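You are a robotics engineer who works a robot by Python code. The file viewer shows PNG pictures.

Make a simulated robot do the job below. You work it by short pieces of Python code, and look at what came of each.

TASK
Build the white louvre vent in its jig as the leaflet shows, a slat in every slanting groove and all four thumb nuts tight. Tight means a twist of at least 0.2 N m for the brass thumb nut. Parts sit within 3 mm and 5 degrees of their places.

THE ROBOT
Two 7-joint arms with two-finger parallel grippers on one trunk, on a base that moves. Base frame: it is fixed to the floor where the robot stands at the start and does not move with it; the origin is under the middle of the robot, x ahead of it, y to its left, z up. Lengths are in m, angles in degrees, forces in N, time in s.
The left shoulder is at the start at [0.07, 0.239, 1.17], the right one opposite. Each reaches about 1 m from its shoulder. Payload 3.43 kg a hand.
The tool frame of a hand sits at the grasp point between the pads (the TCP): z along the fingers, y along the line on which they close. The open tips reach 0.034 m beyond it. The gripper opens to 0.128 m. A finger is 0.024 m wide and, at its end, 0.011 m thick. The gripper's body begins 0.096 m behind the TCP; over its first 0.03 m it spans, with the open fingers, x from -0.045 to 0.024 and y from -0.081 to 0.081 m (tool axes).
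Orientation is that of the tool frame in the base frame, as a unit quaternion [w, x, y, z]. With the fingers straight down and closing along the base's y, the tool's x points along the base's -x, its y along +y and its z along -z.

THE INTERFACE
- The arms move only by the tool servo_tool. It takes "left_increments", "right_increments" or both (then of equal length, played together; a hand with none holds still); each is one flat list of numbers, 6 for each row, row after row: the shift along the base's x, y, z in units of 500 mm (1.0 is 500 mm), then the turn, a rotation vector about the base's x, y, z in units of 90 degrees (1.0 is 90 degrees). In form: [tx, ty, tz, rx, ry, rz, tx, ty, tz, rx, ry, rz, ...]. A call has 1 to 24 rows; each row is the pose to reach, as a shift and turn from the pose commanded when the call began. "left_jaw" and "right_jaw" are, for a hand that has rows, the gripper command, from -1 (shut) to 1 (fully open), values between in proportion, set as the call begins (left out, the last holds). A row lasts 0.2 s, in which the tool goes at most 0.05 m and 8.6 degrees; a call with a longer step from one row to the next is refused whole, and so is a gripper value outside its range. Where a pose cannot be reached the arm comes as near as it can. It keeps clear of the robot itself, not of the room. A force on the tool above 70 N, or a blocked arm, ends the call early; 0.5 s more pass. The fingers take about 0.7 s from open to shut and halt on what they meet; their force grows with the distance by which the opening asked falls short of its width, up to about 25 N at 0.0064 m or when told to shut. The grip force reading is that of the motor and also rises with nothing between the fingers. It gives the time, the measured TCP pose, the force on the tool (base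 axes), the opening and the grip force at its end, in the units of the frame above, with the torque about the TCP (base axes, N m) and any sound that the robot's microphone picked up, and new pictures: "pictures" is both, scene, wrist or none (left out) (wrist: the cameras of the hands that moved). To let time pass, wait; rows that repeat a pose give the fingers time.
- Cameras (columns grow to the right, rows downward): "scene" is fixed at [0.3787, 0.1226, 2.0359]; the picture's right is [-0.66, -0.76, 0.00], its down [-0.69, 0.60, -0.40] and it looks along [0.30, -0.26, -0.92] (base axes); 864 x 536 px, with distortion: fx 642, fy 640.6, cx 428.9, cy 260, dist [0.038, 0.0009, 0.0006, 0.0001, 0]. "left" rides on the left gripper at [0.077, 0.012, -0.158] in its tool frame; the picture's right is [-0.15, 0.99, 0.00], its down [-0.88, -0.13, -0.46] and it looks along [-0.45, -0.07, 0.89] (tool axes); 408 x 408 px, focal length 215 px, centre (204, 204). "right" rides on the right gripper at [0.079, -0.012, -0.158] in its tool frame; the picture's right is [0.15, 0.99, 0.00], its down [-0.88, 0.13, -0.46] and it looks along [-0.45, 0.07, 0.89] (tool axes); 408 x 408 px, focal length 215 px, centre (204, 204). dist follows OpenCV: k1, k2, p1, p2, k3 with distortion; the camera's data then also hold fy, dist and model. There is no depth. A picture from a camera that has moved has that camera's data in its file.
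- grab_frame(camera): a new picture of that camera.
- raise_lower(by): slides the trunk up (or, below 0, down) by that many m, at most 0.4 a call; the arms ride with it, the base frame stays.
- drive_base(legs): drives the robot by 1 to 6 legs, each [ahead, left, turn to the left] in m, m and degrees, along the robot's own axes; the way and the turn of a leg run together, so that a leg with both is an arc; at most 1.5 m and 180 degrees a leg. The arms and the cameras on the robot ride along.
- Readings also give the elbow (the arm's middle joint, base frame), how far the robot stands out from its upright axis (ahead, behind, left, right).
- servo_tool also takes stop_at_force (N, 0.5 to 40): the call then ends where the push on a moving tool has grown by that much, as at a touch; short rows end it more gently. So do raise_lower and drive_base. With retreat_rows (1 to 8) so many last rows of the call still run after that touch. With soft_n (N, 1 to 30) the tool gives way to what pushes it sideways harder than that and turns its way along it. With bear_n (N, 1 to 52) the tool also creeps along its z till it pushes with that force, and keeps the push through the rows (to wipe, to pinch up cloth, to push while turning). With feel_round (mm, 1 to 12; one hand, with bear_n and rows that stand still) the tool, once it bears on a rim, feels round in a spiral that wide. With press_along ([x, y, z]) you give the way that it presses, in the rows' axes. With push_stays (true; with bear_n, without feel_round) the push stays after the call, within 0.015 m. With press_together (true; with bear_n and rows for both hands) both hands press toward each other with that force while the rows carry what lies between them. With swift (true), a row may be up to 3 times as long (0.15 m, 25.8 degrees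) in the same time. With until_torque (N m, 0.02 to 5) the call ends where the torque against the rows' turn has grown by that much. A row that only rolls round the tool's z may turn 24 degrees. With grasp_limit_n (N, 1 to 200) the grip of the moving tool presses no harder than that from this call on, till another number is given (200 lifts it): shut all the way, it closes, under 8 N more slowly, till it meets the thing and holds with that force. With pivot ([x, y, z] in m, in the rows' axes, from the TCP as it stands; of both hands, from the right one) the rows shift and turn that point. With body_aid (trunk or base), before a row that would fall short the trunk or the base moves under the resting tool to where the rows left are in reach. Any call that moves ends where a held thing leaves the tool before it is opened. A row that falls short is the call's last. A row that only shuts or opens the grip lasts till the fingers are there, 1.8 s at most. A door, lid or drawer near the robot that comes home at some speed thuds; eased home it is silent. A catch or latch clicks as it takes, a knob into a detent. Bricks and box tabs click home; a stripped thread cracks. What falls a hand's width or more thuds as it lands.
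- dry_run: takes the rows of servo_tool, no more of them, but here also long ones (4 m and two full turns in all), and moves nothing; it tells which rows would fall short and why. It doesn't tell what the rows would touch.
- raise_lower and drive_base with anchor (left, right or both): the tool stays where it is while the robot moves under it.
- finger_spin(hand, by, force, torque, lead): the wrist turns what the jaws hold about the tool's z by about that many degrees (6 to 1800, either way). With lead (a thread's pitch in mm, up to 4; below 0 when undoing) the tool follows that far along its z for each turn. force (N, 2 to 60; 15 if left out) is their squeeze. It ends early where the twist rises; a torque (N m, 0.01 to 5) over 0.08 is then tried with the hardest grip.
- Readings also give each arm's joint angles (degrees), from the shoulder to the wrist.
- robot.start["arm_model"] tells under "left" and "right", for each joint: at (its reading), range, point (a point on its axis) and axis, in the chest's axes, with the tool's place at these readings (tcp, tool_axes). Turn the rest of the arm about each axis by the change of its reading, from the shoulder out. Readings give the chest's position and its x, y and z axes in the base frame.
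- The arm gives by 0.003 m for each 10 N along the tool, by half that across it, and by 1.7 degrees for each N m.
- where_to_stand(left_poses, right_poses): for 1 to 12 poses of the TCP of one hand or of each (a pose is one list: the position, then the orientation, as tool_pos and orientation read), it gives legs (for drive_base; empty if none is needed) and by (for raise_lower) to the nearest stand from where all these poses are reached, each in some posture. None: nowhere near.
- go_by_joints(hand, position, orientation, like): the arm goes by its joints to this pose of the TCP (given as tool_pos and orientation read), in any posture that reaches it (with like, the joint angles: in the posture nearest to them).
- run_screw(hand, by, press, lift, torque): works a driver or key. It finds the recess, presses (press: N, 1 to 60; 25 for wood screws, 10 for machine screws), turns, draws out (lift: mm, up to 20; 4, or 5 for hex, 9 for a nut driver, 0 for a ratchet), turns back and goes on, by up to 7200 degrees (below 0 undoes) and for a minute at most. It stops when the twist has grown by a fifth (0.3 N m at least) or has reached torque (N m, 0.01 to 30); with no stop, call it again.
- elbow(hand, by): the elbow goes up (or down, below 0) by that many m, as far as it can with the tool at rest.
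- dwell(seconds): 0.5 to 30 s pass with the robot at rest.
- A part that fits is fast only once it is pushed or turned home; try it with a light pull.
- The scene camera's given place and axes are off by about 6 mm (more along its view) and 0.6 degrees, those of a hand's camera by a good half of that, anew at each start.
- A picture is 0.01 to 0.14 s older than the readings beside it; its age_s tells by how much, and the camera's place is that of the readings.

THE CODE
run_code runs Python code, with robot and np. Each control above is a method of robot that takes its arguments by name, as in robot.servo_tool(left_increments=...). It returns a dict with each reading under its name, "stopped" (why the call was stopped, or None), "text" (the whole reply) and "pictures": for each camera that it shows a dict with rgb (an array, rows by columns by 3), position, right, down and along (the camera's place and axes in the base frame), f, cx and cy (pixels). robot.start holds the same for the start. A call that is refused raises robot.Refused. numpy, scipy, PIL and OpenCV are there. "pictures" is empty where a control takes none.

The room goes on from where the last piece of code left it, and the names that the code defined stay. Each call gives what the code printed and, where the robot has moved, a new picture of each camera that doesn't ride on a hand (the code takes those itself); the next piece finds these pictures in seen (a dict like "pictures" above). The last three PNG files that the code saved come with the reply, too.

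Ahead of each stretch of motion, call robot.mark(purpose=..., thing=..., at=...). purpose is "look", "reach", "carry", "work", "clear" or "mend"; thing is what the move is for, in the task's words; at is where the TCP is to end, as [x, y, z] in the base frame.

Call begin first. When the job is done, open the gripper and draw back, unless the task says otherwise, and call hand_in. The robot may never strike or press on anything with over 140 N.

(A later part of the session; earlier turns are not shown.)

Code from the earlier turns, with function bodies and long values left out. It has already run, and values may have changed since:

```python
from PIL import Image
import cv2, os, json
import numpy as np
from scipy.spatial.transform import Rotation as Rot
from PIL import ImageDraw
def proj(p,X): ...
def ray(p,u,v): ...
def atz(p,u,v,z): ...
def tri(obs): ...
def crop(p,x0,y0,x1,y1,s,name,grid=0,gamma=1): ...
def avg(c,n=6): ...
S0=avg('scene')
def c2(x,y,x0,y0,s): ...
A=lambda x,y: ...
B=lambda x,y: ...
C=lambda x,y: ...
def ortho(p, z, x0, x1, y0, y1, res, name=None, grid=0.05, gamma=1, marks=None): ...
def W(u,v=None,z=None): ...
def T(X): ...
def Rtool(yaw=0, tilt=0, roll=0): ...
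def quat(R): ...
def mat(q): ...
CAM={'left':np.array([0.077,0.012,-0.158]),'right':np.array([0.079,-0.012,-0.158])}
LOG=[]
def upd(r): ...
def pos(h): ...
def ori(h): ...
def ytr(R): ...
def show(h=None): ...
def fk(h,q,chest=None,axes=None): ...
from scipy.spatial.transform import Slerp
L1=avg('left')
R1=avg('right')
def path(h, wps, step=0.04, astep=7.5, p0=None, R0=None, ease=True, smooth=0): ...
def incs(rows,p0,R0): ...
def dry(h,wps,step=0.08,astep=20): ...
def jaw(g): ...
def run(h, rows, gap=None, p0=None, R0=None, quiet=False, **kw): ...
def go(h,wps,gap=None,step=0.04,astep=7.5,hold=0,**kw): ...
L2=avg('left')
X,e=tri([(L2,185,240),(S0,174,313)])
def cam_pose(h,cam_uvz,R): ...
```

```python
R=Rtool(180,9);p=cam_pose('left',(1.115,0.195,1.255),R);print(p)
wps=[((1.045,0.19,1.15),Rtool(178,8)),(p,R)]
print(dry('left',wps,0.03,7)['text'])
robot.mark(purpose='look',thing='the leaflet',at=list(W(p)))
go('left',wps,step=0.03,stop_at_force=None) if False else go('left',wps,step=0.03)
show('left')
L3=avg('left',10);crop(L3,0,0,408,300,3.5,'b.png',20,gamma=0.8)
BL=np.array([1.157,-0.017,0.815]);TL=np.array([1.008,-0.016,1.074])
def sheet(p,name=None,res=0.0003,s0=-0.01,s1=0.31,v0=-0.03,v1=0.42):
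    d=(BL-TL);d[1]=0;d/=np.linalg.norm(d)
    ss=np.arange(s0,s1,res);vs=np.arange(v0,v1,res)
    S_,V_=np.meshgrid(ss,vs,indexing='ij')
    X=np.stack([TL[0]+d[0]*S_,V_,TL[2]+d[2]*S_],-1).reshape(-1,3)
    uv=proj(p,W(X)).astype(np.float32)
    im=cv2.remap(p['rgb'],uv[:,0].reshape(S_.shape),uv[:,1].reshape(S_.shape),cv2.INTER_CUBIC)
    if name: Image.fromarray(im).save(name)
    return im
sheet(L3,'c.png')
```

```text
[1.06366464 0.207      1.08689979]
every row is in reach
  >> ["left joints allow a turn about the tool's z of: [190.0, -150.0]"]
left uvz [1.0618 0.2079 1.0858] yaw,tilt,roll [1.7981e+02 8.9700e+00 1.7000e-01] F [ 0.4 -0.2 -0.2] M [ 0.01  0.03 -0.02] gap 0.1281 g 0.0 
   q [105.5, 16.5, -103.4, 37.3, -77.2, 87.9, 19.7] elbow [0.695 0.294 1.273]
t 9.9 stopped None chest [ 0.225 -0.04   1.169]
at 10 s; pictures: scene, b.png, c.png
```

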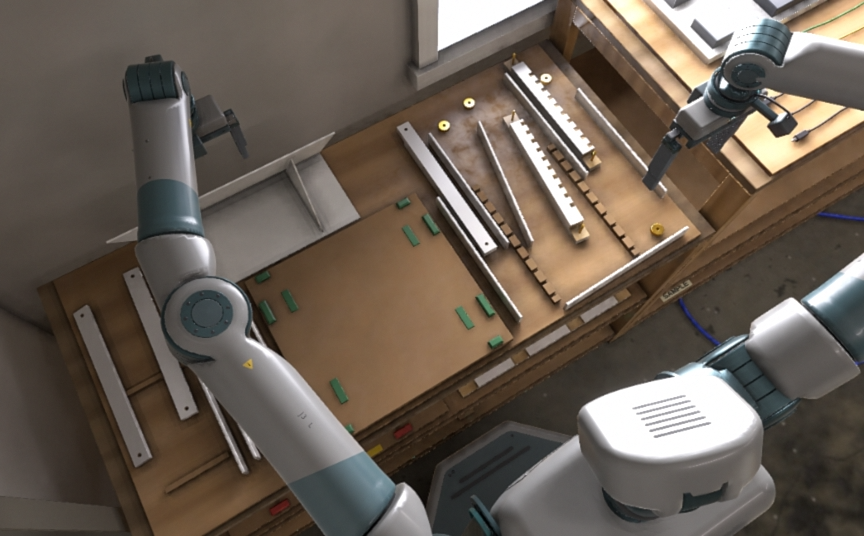

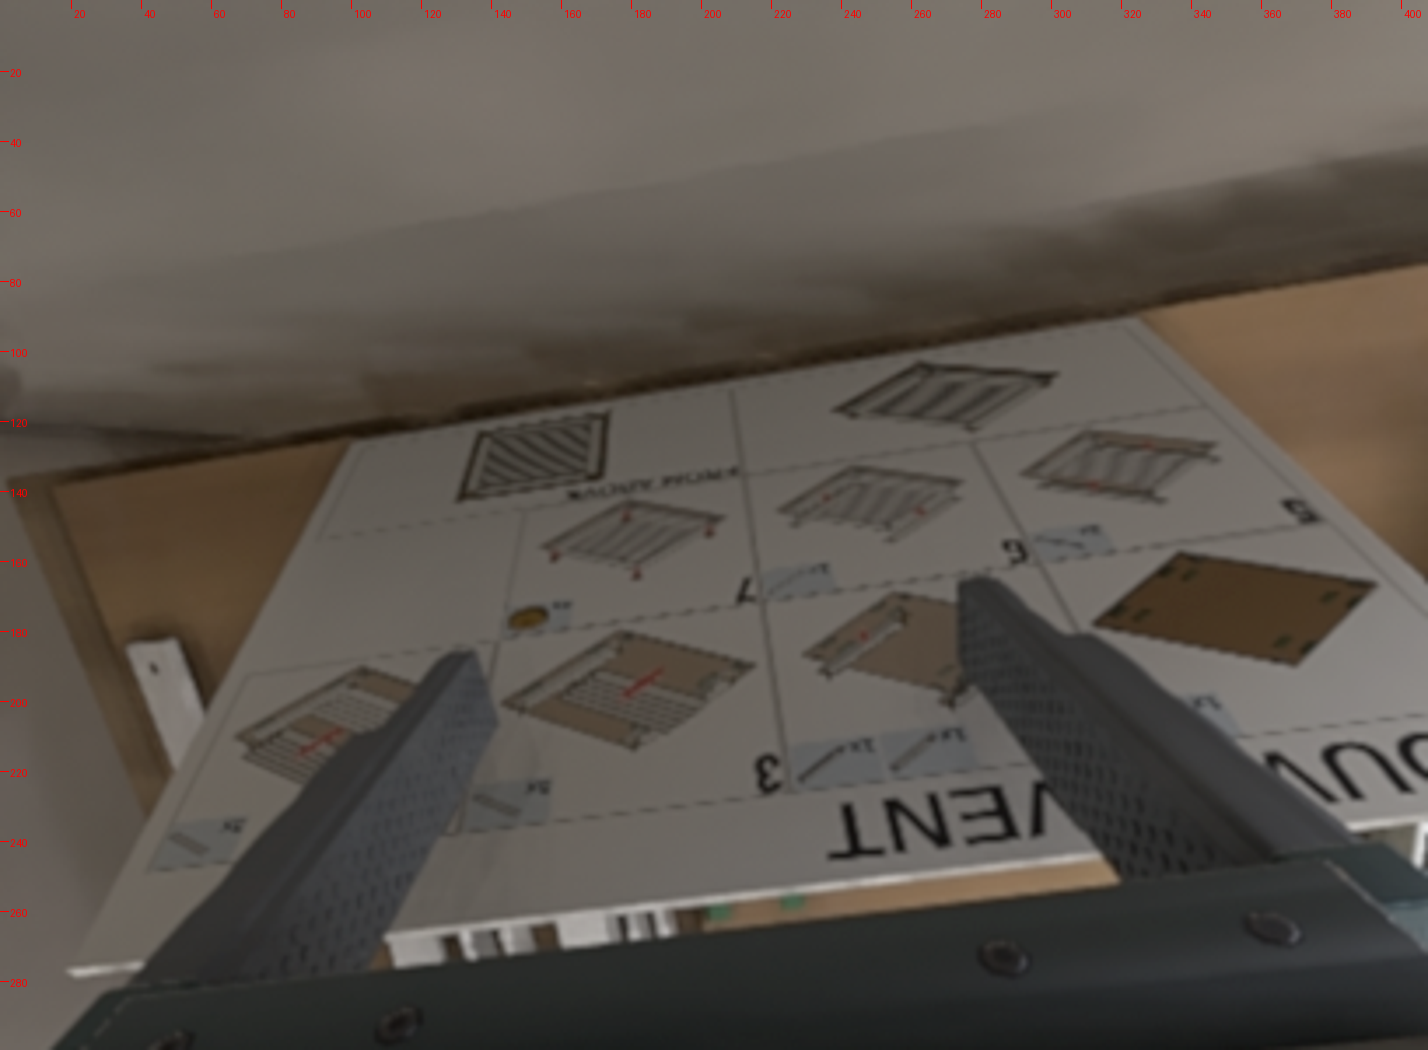

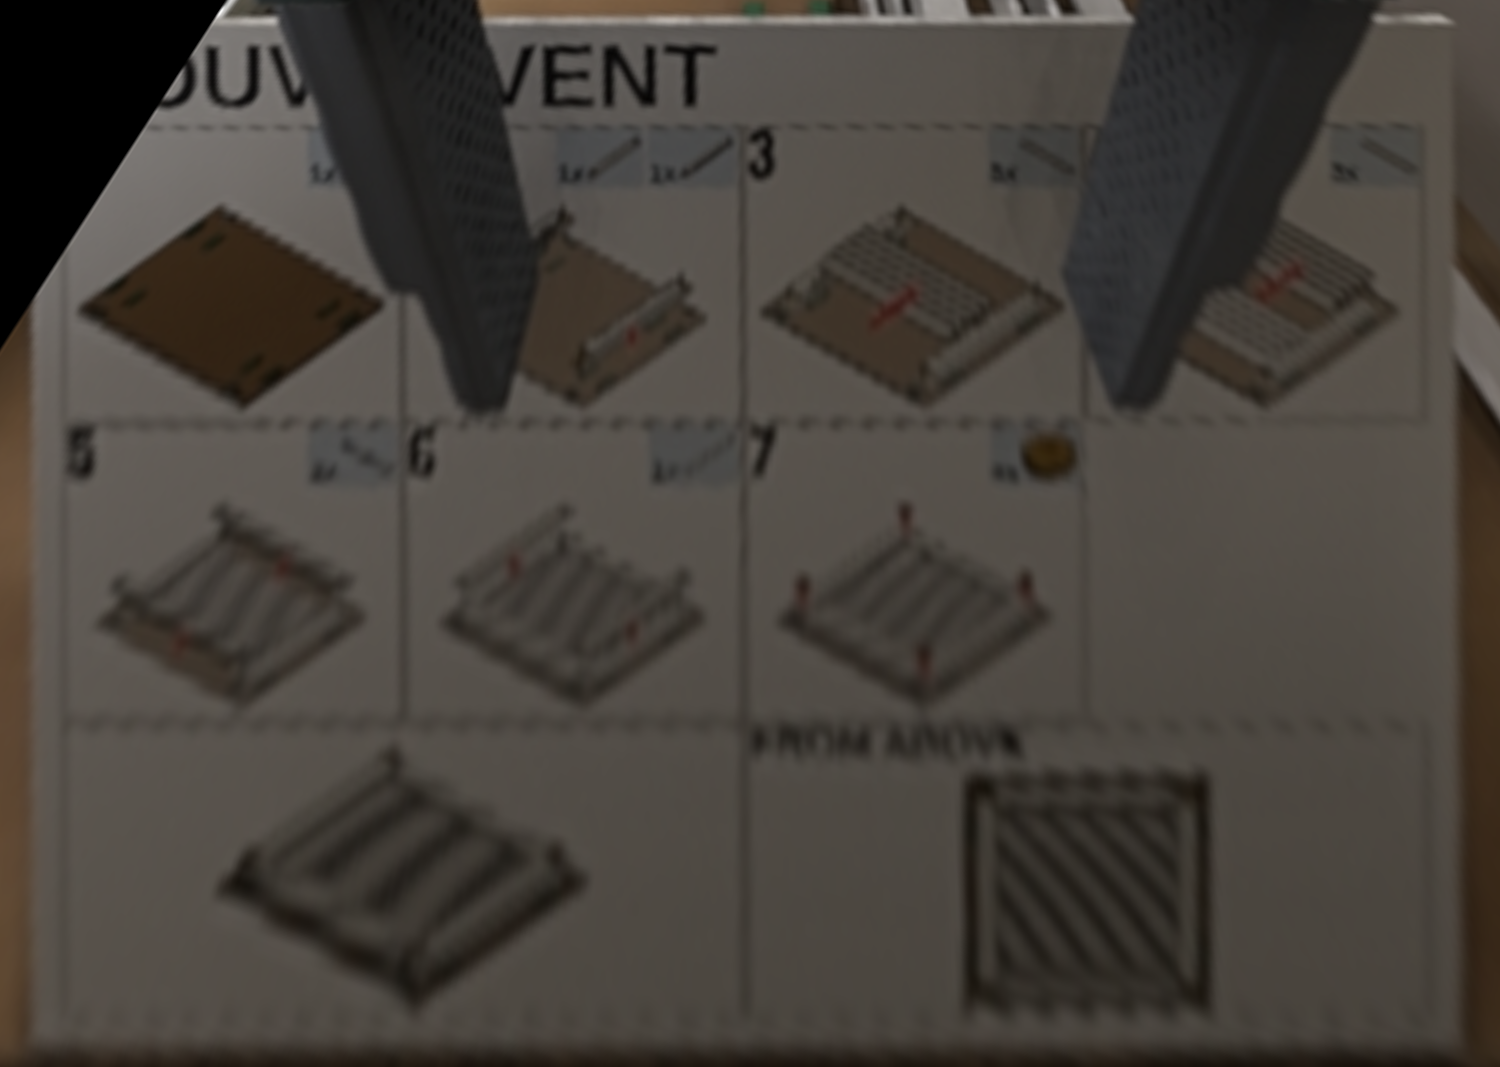

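```python
def avgf(c,n):
    ps=[robot.grab_frame(camera=c)['pictures'][c] for i in range(n)]
    p=dict(ps[-1]);p['f32']=np.mean([q['rgb'].astype(np.float32) for q in ps],0);p['rgb']=p['f32'].round().astype(np.uint8);return p
L3=avgf('left',24)
def enh(p,sig=1.0,amt=1.2,gain=1.9):
    f=p['f32'];b=cv2.GaussianBlur(f,(0,0),sig);q=dict(p);q['rgb']=np.clip((f+amt*(f-b))*gain,0,255).astype(np.uint8);return q
E3=enh(L3)
sheet(E3,'a.png',res=0.00015,s0=0.02,s1=0.21,v0=0.18,v1=0.41)
sheet(E3,'b.png',res=0.00015,s0=0.02,s1=0.21,v0=-0.02,v1=0.2)
sheet(E3,'c.png',res=0.00022,s0=0.19,s1=0.3,v0=0.0,v1=0.38);
```

```text
at 10 s; pictures: a.png, b.png, c.png
```

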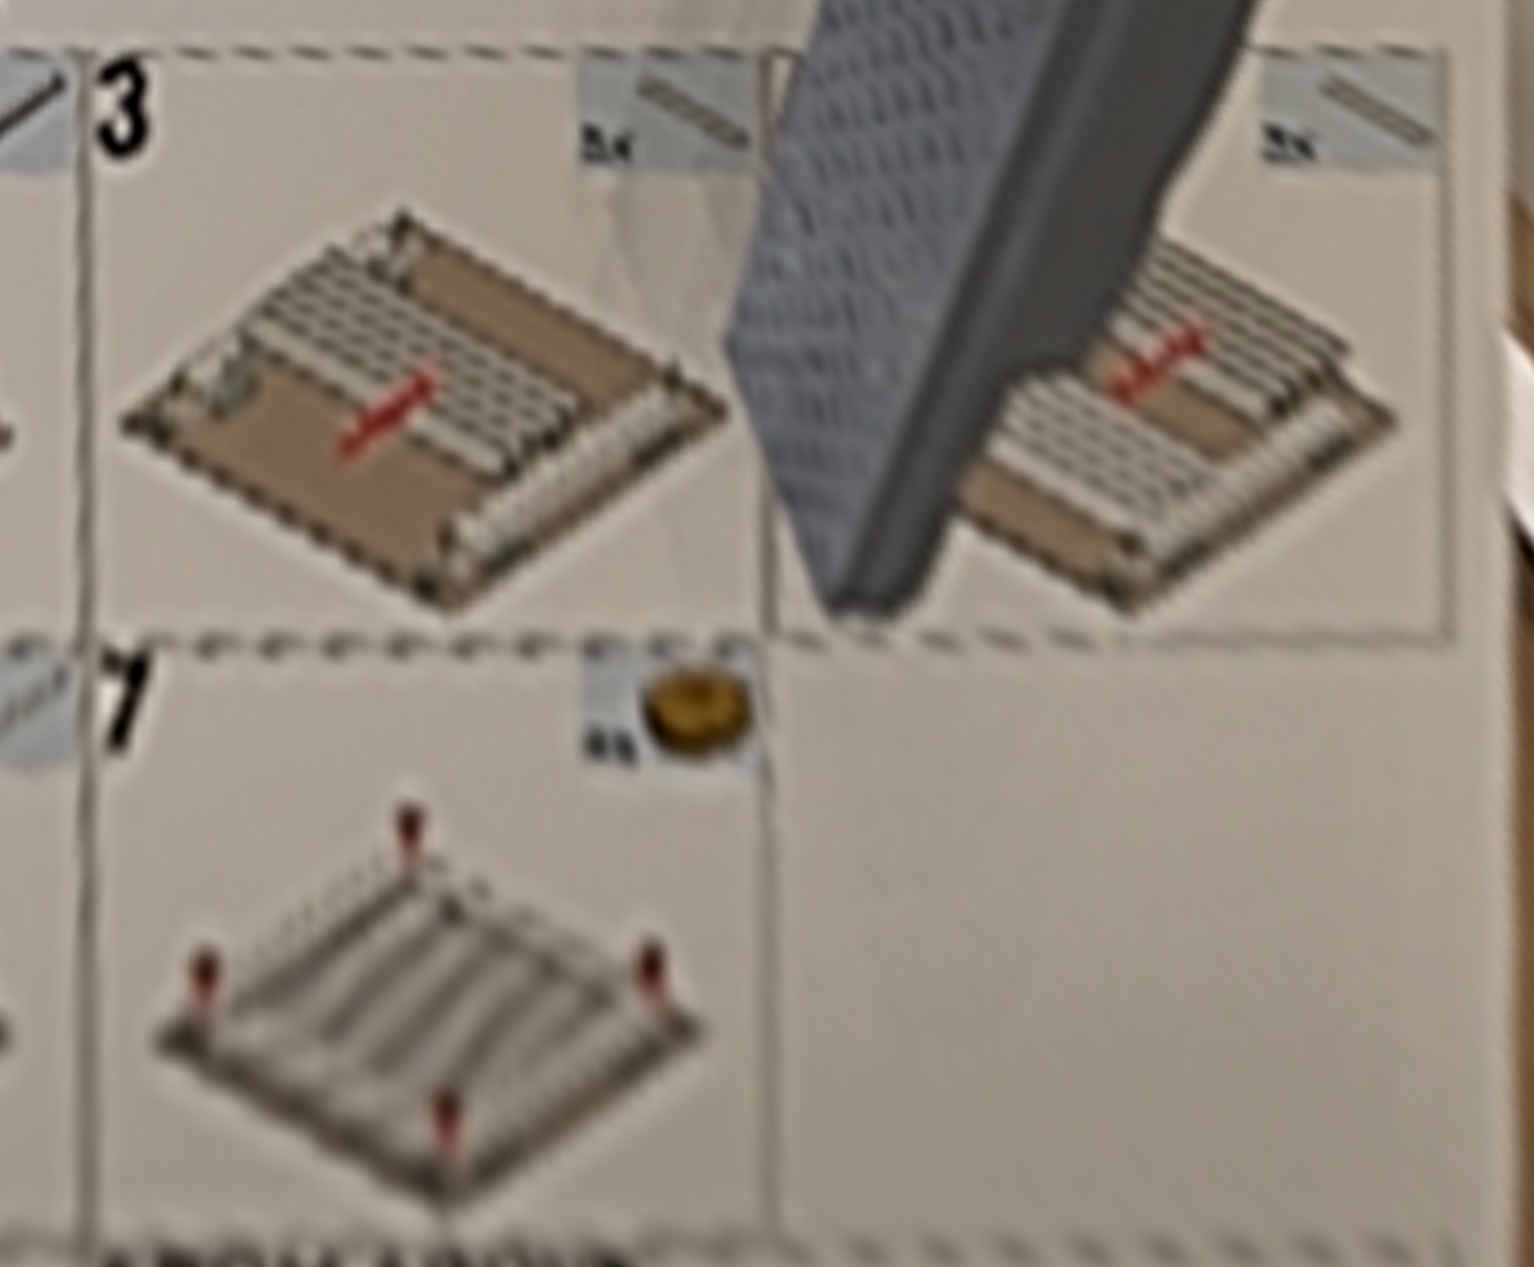

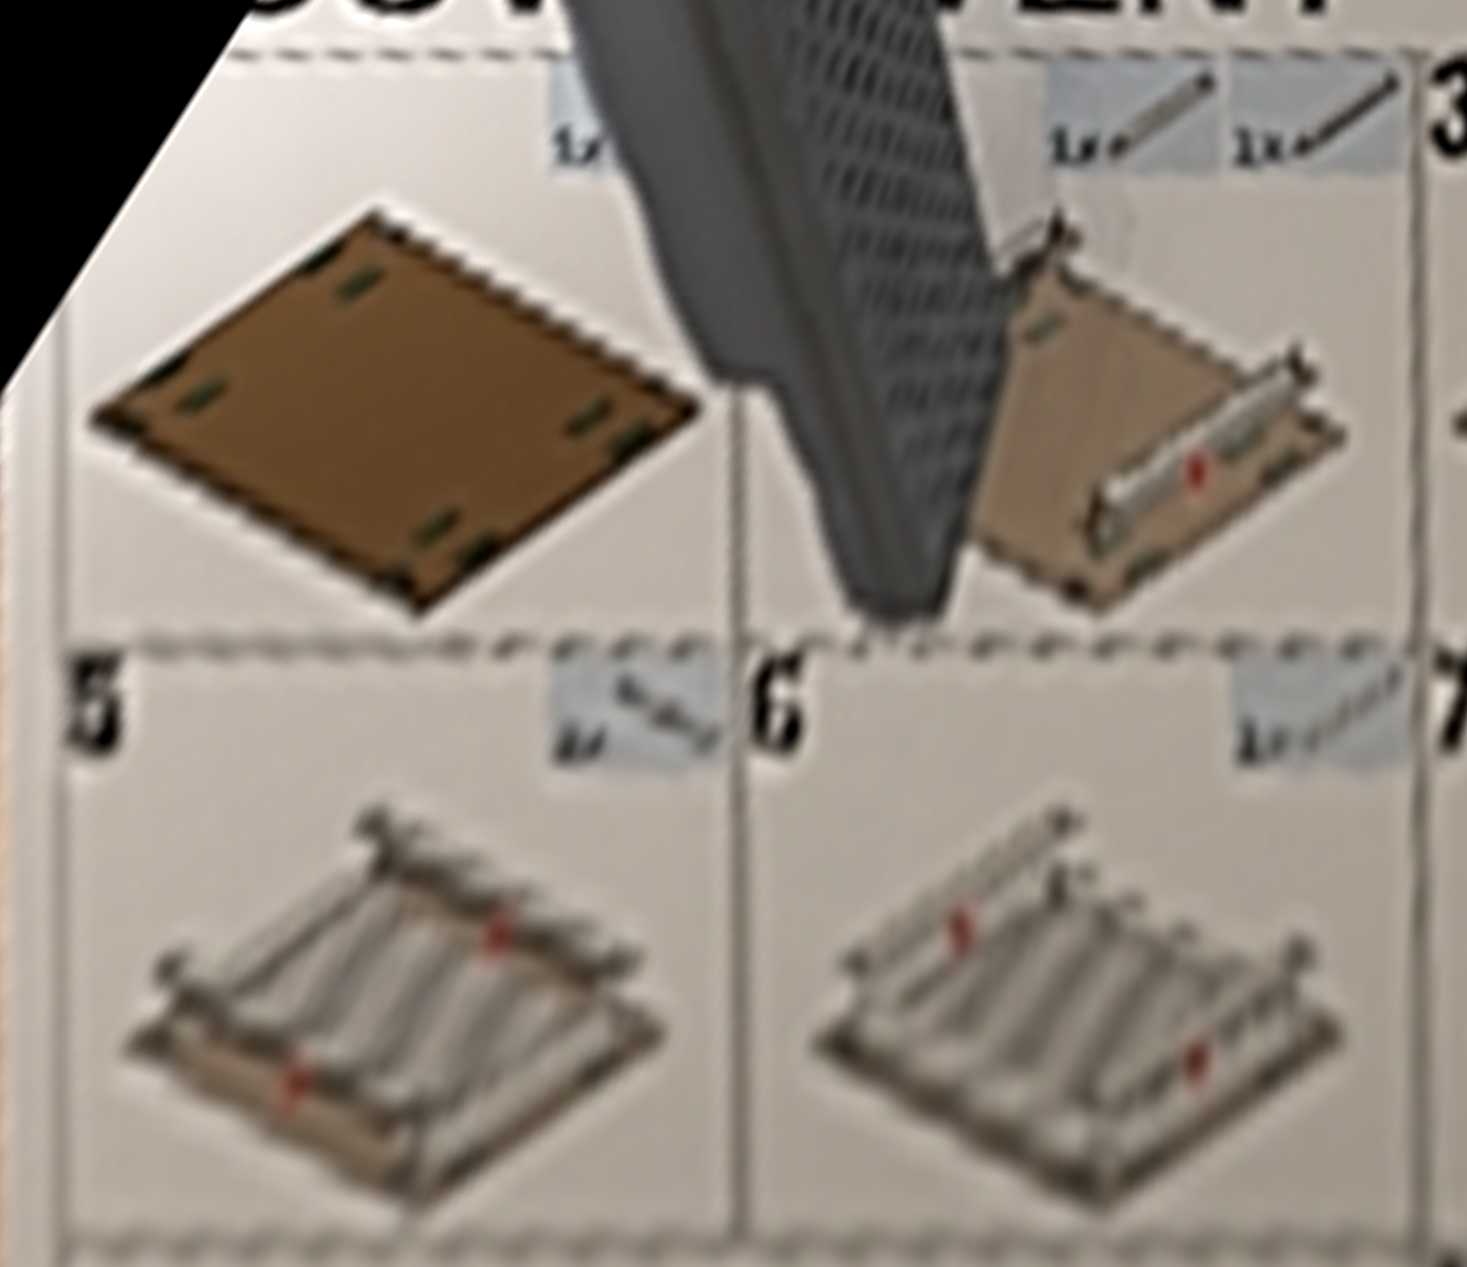

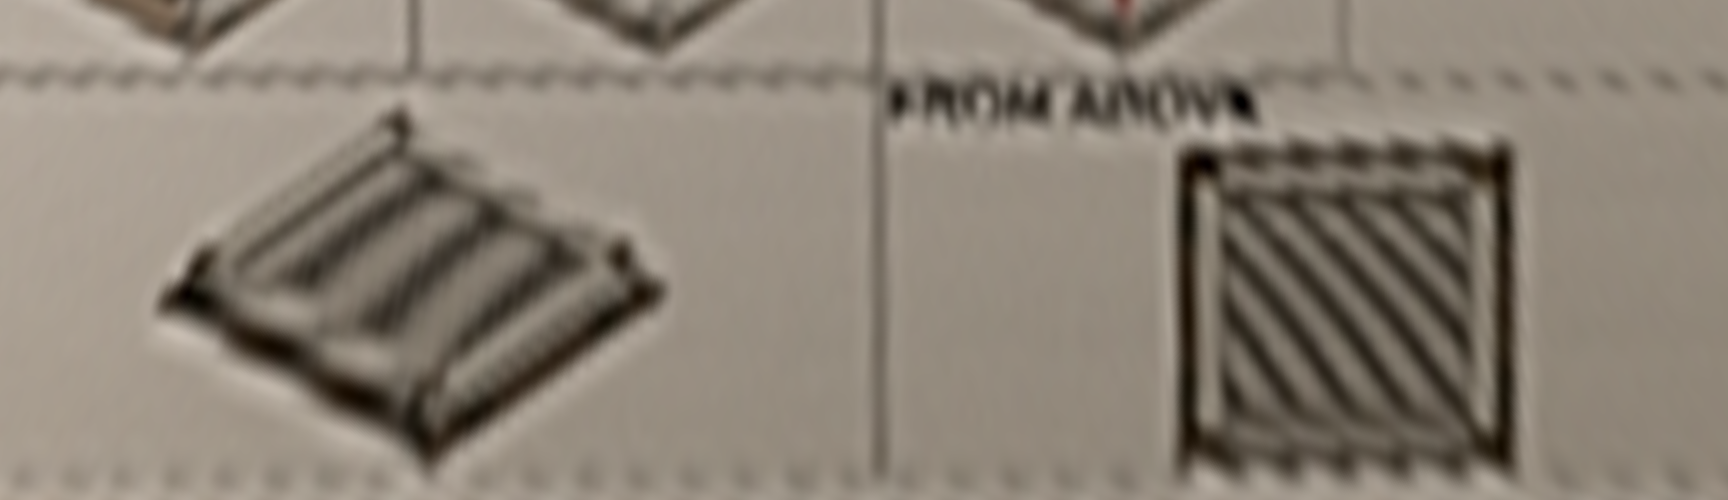

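```python
R1=avgf('right',16);S3=avgf('scene',16)
crop(R1,160,150,270,255,12,'a.png',10,gamma=2.0)
crop(L1,0,95,120,265,8,'b.png',10,gamma=2.0)
crop(S3,495,45,610,250,7,'c.png',10,gamma=2.0);
```

```text
at 10 s; pictures: a.png, b.png, c.png
```

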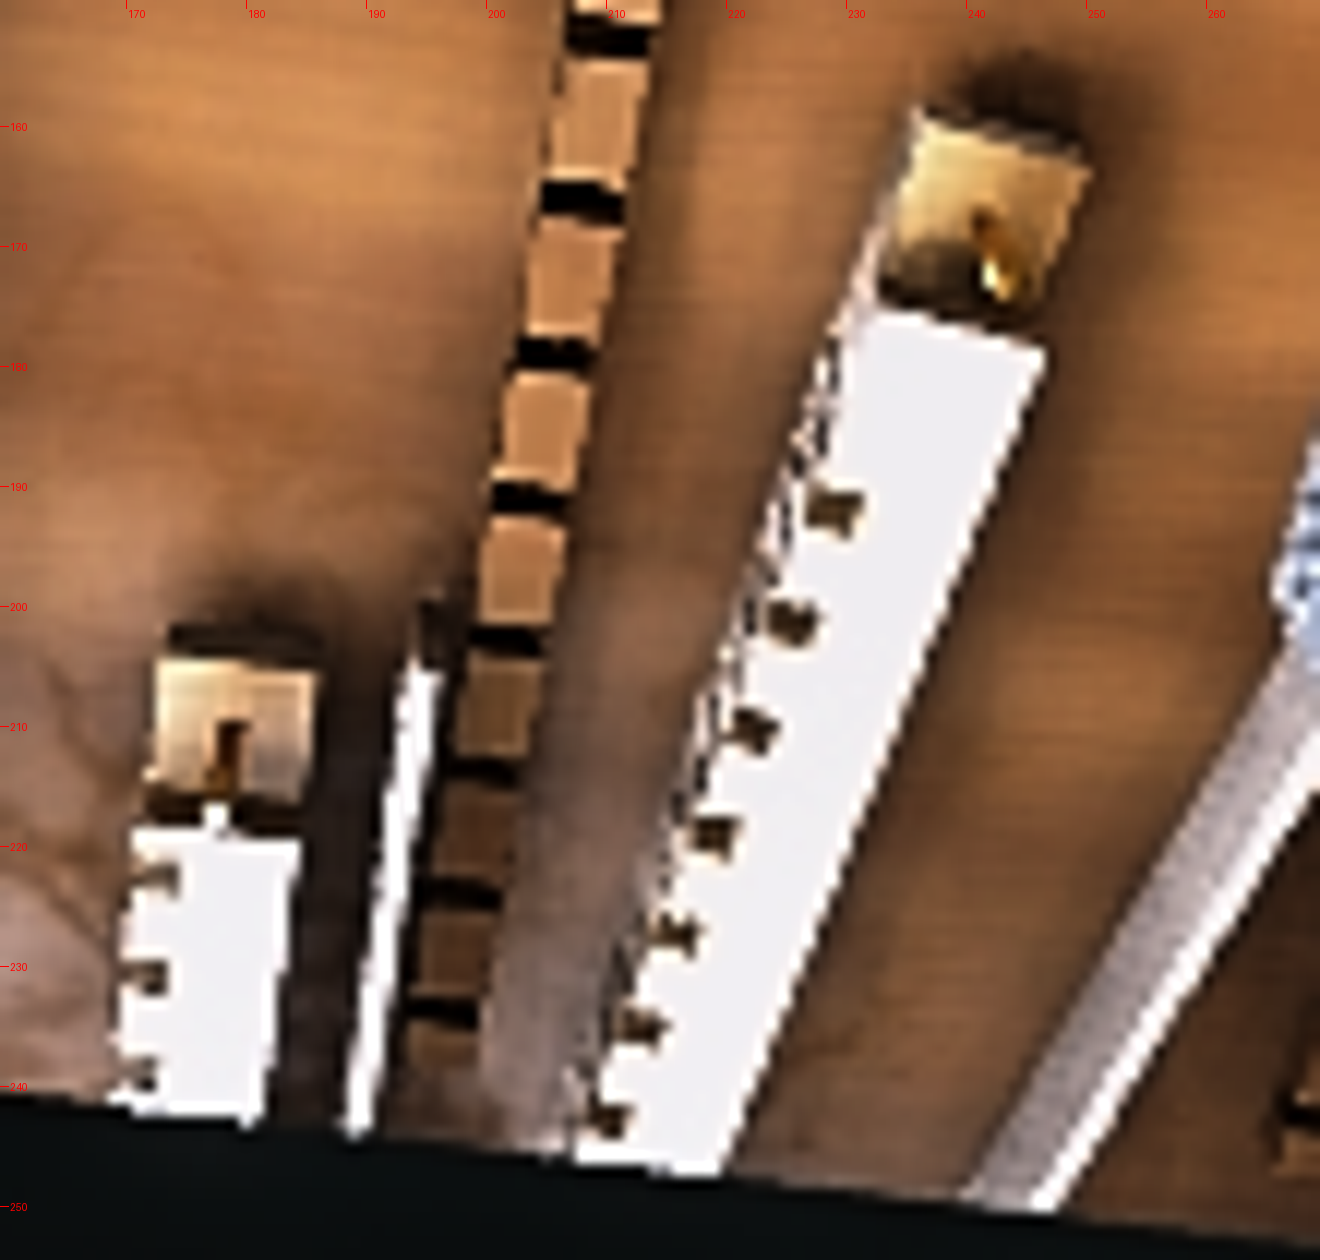

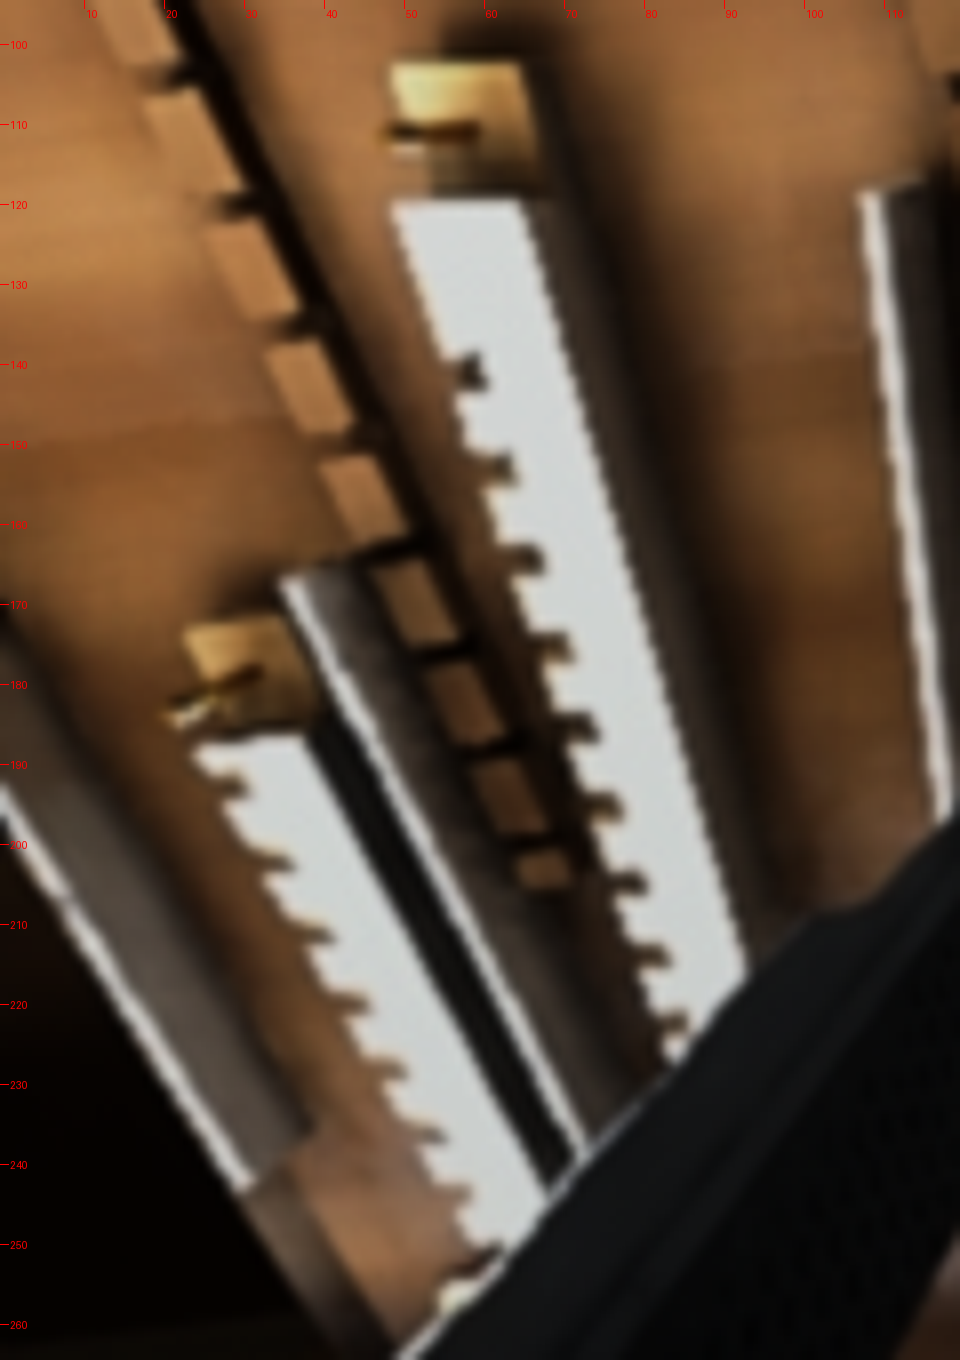

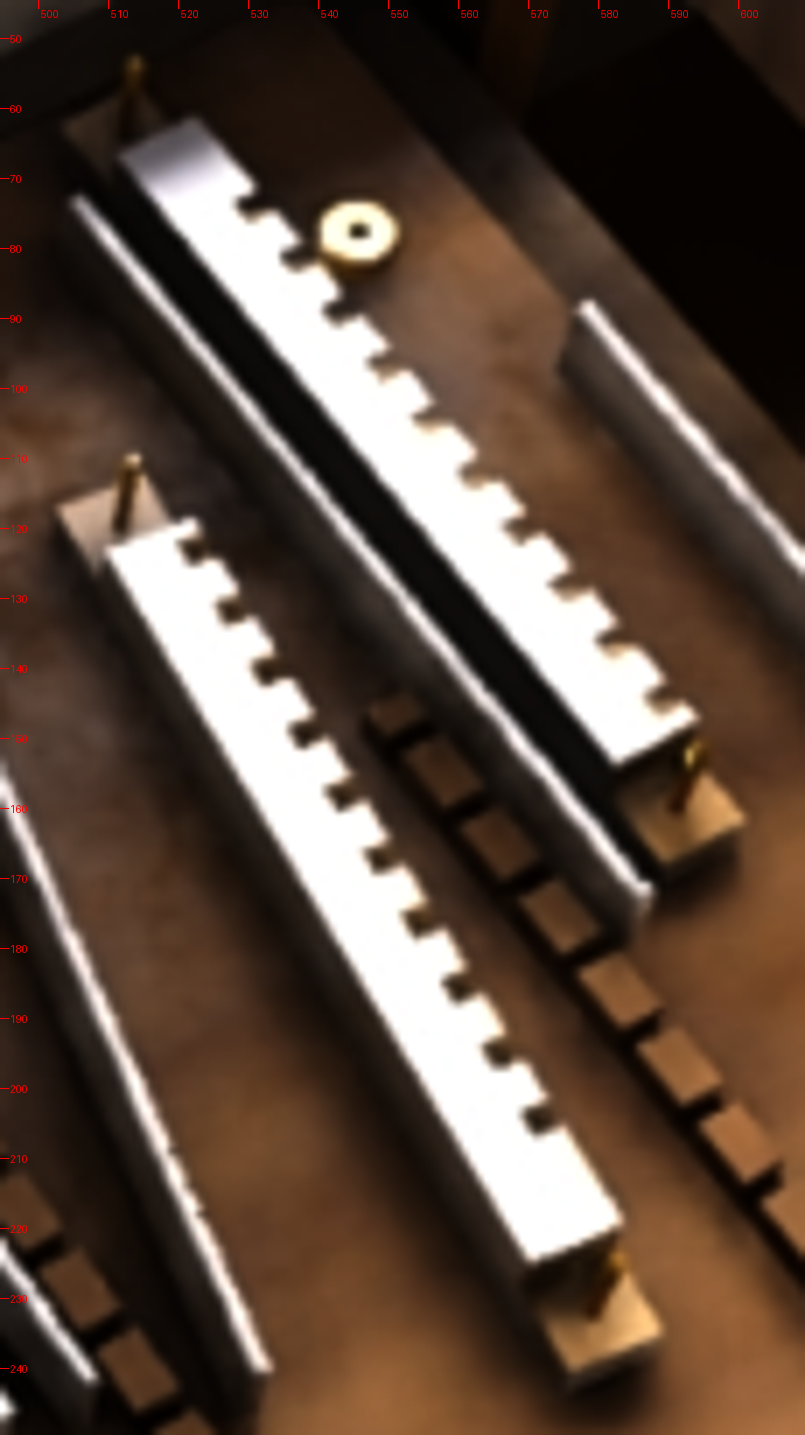

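```python
import scipy.sparse as sp
from scipy.ndimage import gaussian_filter
L3=avgf('left',60)
dS=(BL-TL);dS[1]=0;dS/=np.linalg.norm(dS);nS=np.array([-dS[2],0,dS[0]])
def to_sheet(p,uu,vv):
    x=(uu-p['cx'])/p['f'];y=(vv-p['cy'])/p['f']
    d=T(x[...,None]*p['right']+y[...,None]*p['down']+p['along']);c=T(p['position'])
    t=((TL-c)@nS)/(d@nS);X=c+d*t[...,None]
    return (X-TL)@dS,X[...,1]
vv,uu=np.mgrid[105:155,120:185].astype(float)
ss,vs=to_sheet(L3,uu,vv)
G=L3['f32'][105:155,120:185]
crop(L3,120,105,185,155,20,'a.png',10,gamma=0.6)
import matplotlib;matplotlib.use('Agg');import matplotlib.pyplot as plt
fig,ax=plt.subplots(4,1,figsize=(16,12))
m=(vs>0.274)&(vs<0.318)&(ss>0.2)&(ss<0.305)
bins=np.arange(0.19,0.32,0.0003)
for k,(sig,sk) in enumerate([(0.6,0),(0.8,0),(0.8,-0.01),(0.8,0.01)]):
    s2=ss+sk*(vs-0.296)
    f=(s2-bins[0])/0.0003;i0=np.clip(np.floor(f).astype(int),0,len(bins)-2);w=np.clip(f-i0,0,1)
    Am=np.zeros(ss.shape+(len(bins),));ii,jj=np.indices(ss.shape);Am[ii,jj,i0]=1-w;Am[ii,jj,i0+1]=w
    Am=gaussian_filter(Am,(sig,sig,0))[m]
    D=np.diff(np.eye(len(bins)),axis=0)*0.03
    sol=np.linalg.lstsq(np.vstack([Am,D]),np.vstack([G[m],np.zeros((len(D),3))]),rcond=None)[0]
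    print(sig,sk,np.std(Am@sol-G[m]))
    for c,col in enumerate('rgb'): ax[k].plot(bins,sol[:,c],col)
    ax[k].set_xlim(0.205,0.3);ax[k].grid()
plt.savefig('b.png')
```

```text
Traceback (most recent call last):
  File "code15", line 15, in <module>
    import matplotlib;matplotlib.use('Agg');import matplotlib.pyplot as plt
    ^^^^^^^^^^^^^^^^^
ModuleNotFoundError: No module named 'matplotlib'
at 10 s; pictures: a.png
```

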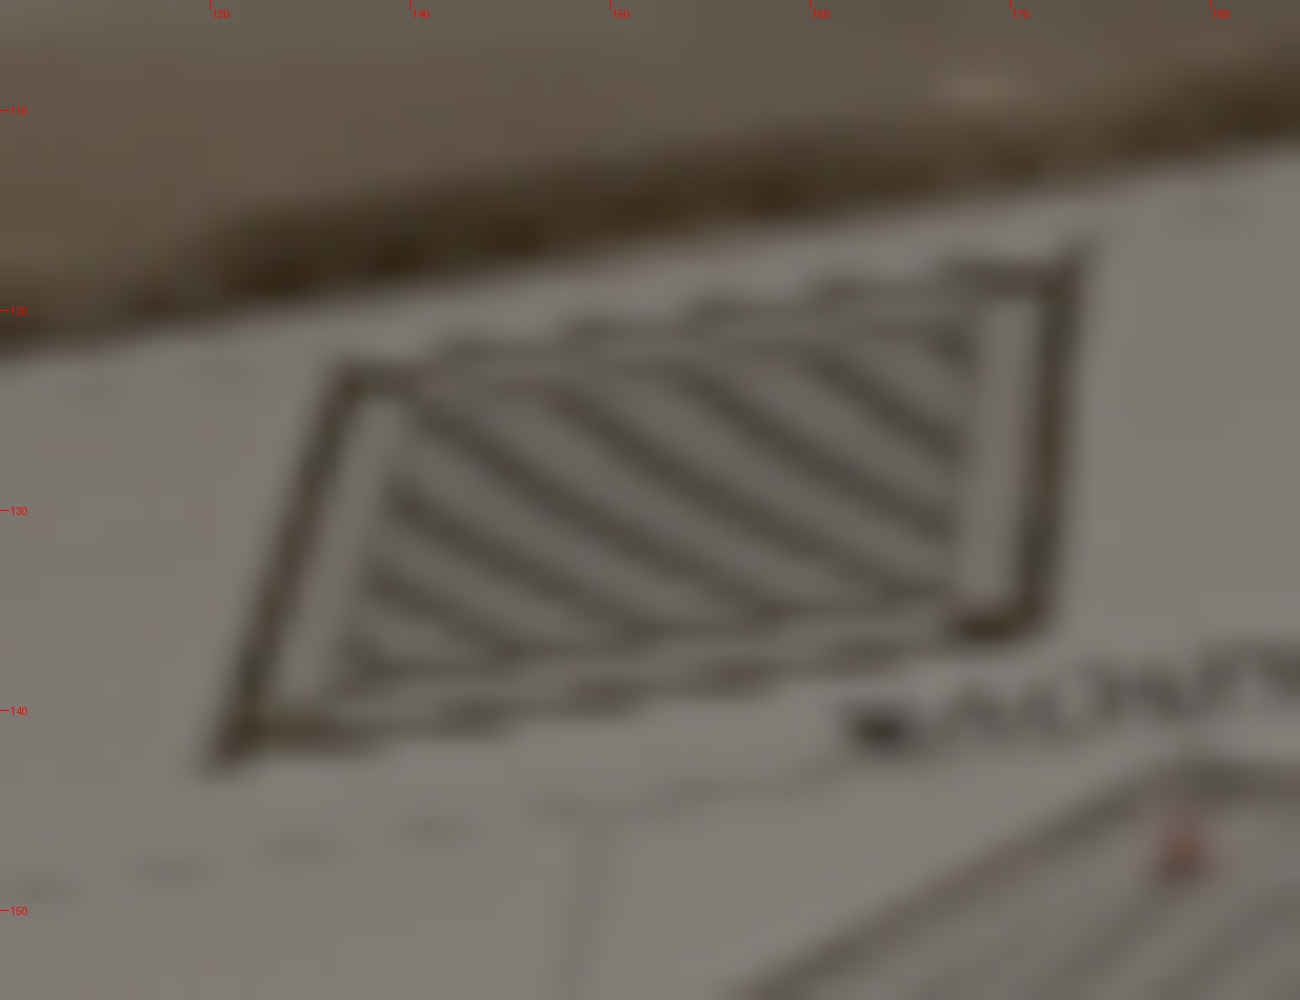

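```python
m=(vs>0.274)&(vs<0.318)&(ss>0.2)&(ss<0.305)
bins=np.arange(0.19,0.32,0.0003)
def fit(sig,sk,lam=0.03):
    s2=ss+sk*(vs-0.296)
    f=(s2-bins[0])/0.0003;i0=np.clip(np.floor(f).astype(int),0,len(bins)-2);w=np.clip(f-i0,0,1)
    Am=np.zeros(ss.shape+(len(bins),));ii,jj=np.indices(ss.shape);Am[ii,jj,i0]=1-w;Am[ii,jj,i0+1]=w
    Am=gaussian_filter(Am,(sig,sig,0))[m]
    D=np.diff(np.eye(len(bins)),axis=0)*lam
    sol=np.linalg.lstsq(np.vstack([Am,D]),np.vstack([G[m],np.zeros((len(D),3))]),rcond=None)[0]
    return np.std(Am@sol-G[m]),sol
res=[(fit(sig,sk)[0],sig,sk) for sig in (0.5,0.6,0.7,0.8,0.9) for sk in np.arange(-0.03,0.031,0.01)]
res.sort();print(res[:6])
im=Image.new('RGB',(1600,900),'white');d=ImageDraw.Draw(im)
for k,lam in enumerate((0.01,0.04)):
    e,sol=fit(res[0][1],res[0][2],lam)
    for c,col in enumerate(['red','green','blue']):
        d.line([((b-0.205)*16000,450*k+400-3*s) for b,s in zip(bins,sol[:,c])],fill=col)
    for b,s in zip(bins,sol): d.rectangle([(b-0.205)*16000,450*k+400,(b-0.205)*16000+5,450*k+440],fill=tuple(int(np.clip(x*2.2,0,255)) for x in s))
im.save('b.png')
```

```text
[(np.float64(1.394240890442101), 0.9, np.float64(-0.009999999999999995)), (np.float64(1.4831196663541708), 0.8, np.float64(-0.009999999999999995)), (np.float64(1.485498877546683), 0.9, np.float64(6.938893903907228e-18)), (np.float64(1.52967539507002), 0.8, np.float64(6.938893903907228e-18)), (np.float64(1.622369437293827), 0.9, np.float64(0.010000000000000009)), (np.float64(1.623616944498072), 0.7, np.float64(6.938893903907228e-18))]
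at 10 s; pictures: b.png
```

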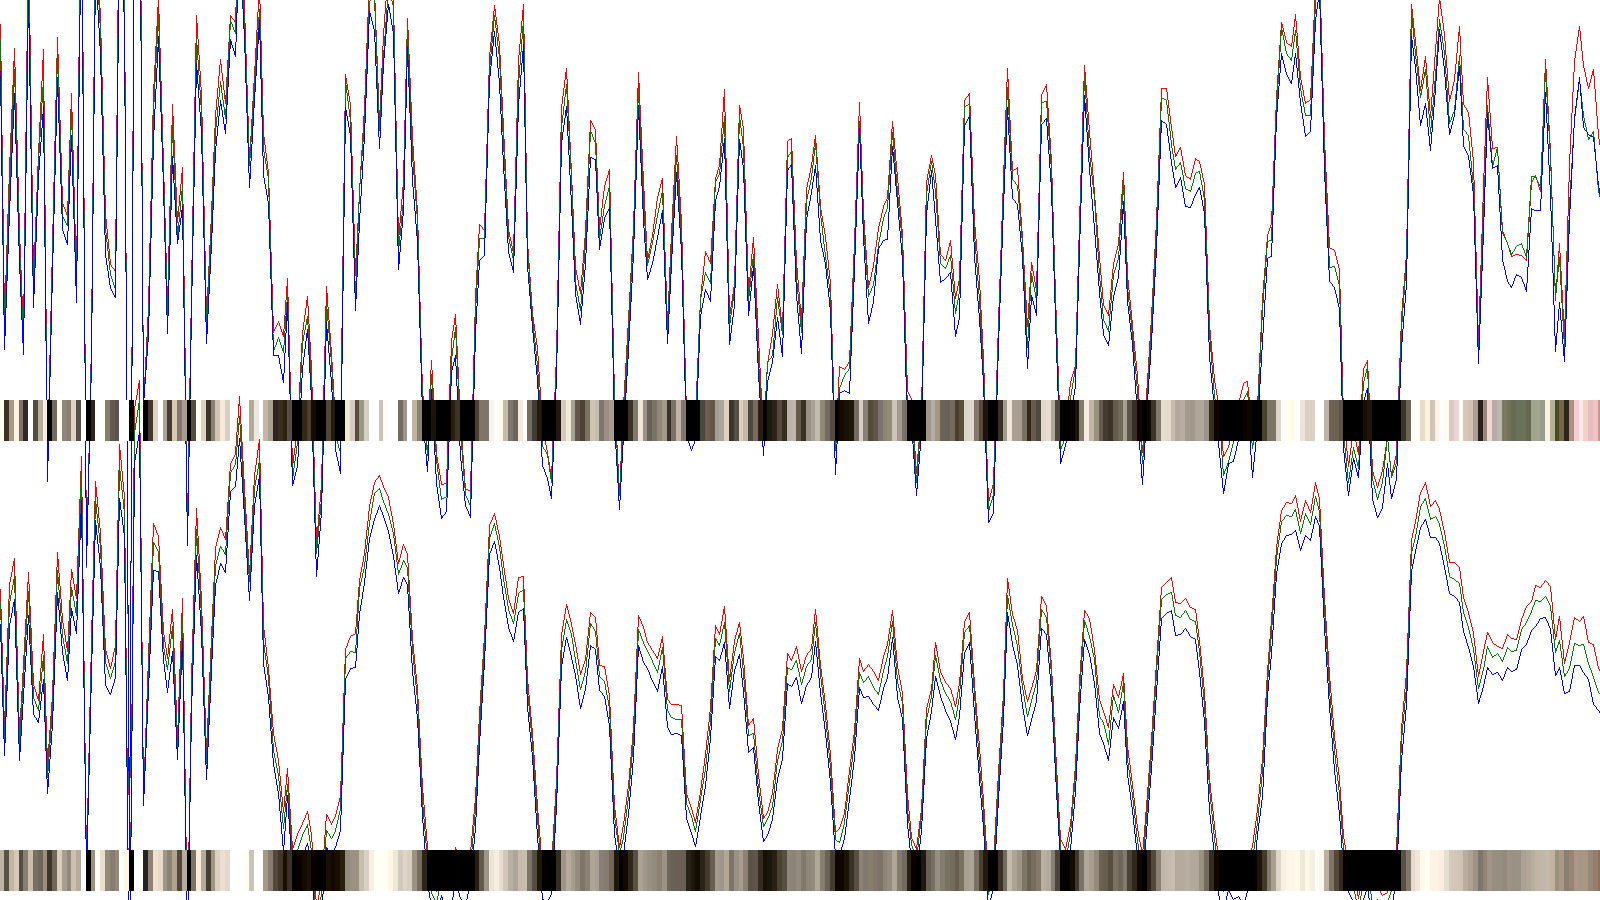

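```python
def resample(h,wps,n):
    step=0.04;astep=7.5
    for k in np.arange(1.0,0.01,-0.005):
        rows=path(h,wps,step*k,astep*k)
        if len(rows)>=n: break
    return rows[:n-1]+[rows[-1]]
def go2(wl,wr,gl=None,gr=None,step=0.04,astep=7.5,**kw):
    n=max(len(path('left',wl,step,astep)),len(path('right',wr,step,astep)))
    rows={'left':resample('left',wl,n),'right':resample('right',wr,n)}
    base={h:(pos(h),ori(h)) for h in rows}
    k=int(np.ceil(n/24));sz=int(np.ceil(n/k))
    for i in range(0,n,sz):
        a={h+'_increments':incs(rows[h][i:i+sz],*base[h]) for h in rows}
        if i==0:
            if gl is not None:a['left_jaw']=jaw(gl)
            if gr is not None:a['right_jaw']=jaw(gr)
        a.update(kw);r=upd(robot.servo_tool(**a))
        extra=[l for l in r['text'].split('\n') if not any(l.startswith(x) for x in('clock','left_','right_','trunk travel','robot x','stands out','chest'))]
        if extra: print('  >>',extra)
        if r['stopped']:break
        base={h:rows[h][min(i+sz,n)-1] for h in rows}
    return r
wl=[((1.045,0.21,1.15),Rtool(170,8)),((0.93,0.27,1.16),Rtool(120,3)),((0.80,0.33,1.08),Rtool(60,0))]
wr=[((0.85,-0.47,1.03),Rtool(0,0))]
print(dry('left',wl)['text']);print(dry('right',wr)['text'])
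print(dry('right',wr+[((0.977,-0.523,1.0),Rtool(0,0)),((0.977,-0.523,0.87),Rtool(0,0))])['text'])
robot.mark(purpose='reach',thing='the stile for the left of the jig',at=list(W(0.85,-0.47,1.03)))
go2(wl,wr);show()
L4=avgf('left',8);R4=avgf('right',8);S4=avgf('scene',8)
crop(L4,0,0,408,300,3.5,'b.png',20,gamma=1.0);crop(R4,0,0,408,300,3.5,'c.png',20,gamma=1.4);
```

```text
every row is in reach
every row is in reach
right hand would fall short: row 6, 7 (row 6: joint 1, 2 at its end (1 is at the shoulder); short by 0.028 m and 0.0 degrees; another posture of the arm reaches the last pose; with body_aid the robot looks for a place from which the rows are in reach)
  >> ["left joints allow a turn about the tool's z of: [90.0, -250.0]", "right joints allow a turn about the tool's z of: [160.0, -200.0]"]
left uvz [0.7997 0.3301 1.0795] yaw,tilt,roll [60.37 -0.12 -0.23] F [-0.3 -0.1  0.2] M [-0.   -0.03  0.02] gap 0.1281 g 0.1 
   q [110.8, 56.4, -96.3, 100.7, -76.6, 98.5, -75.2] elbow [0.536 0.538 1.261]
right uvz [ 0.8493 -0.468   1.0313] yaw,tilt,roll [ 0.18  0.01 -0.11] F [ 0.1 -0.3  0.3] M [ 0.02  0.04 -0.06] gap 0.1278 g 0.2 
   q [-43.8, 137.4, 27.0, 89.5, 125.3, -66.9, 20.9] elbow [ 0.54  -0.556  1.383]
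t 14.6 stopped None chest [ 0.224 -0.039  1.169]
at 15 s; pictures: scene, b.png, c.png
```

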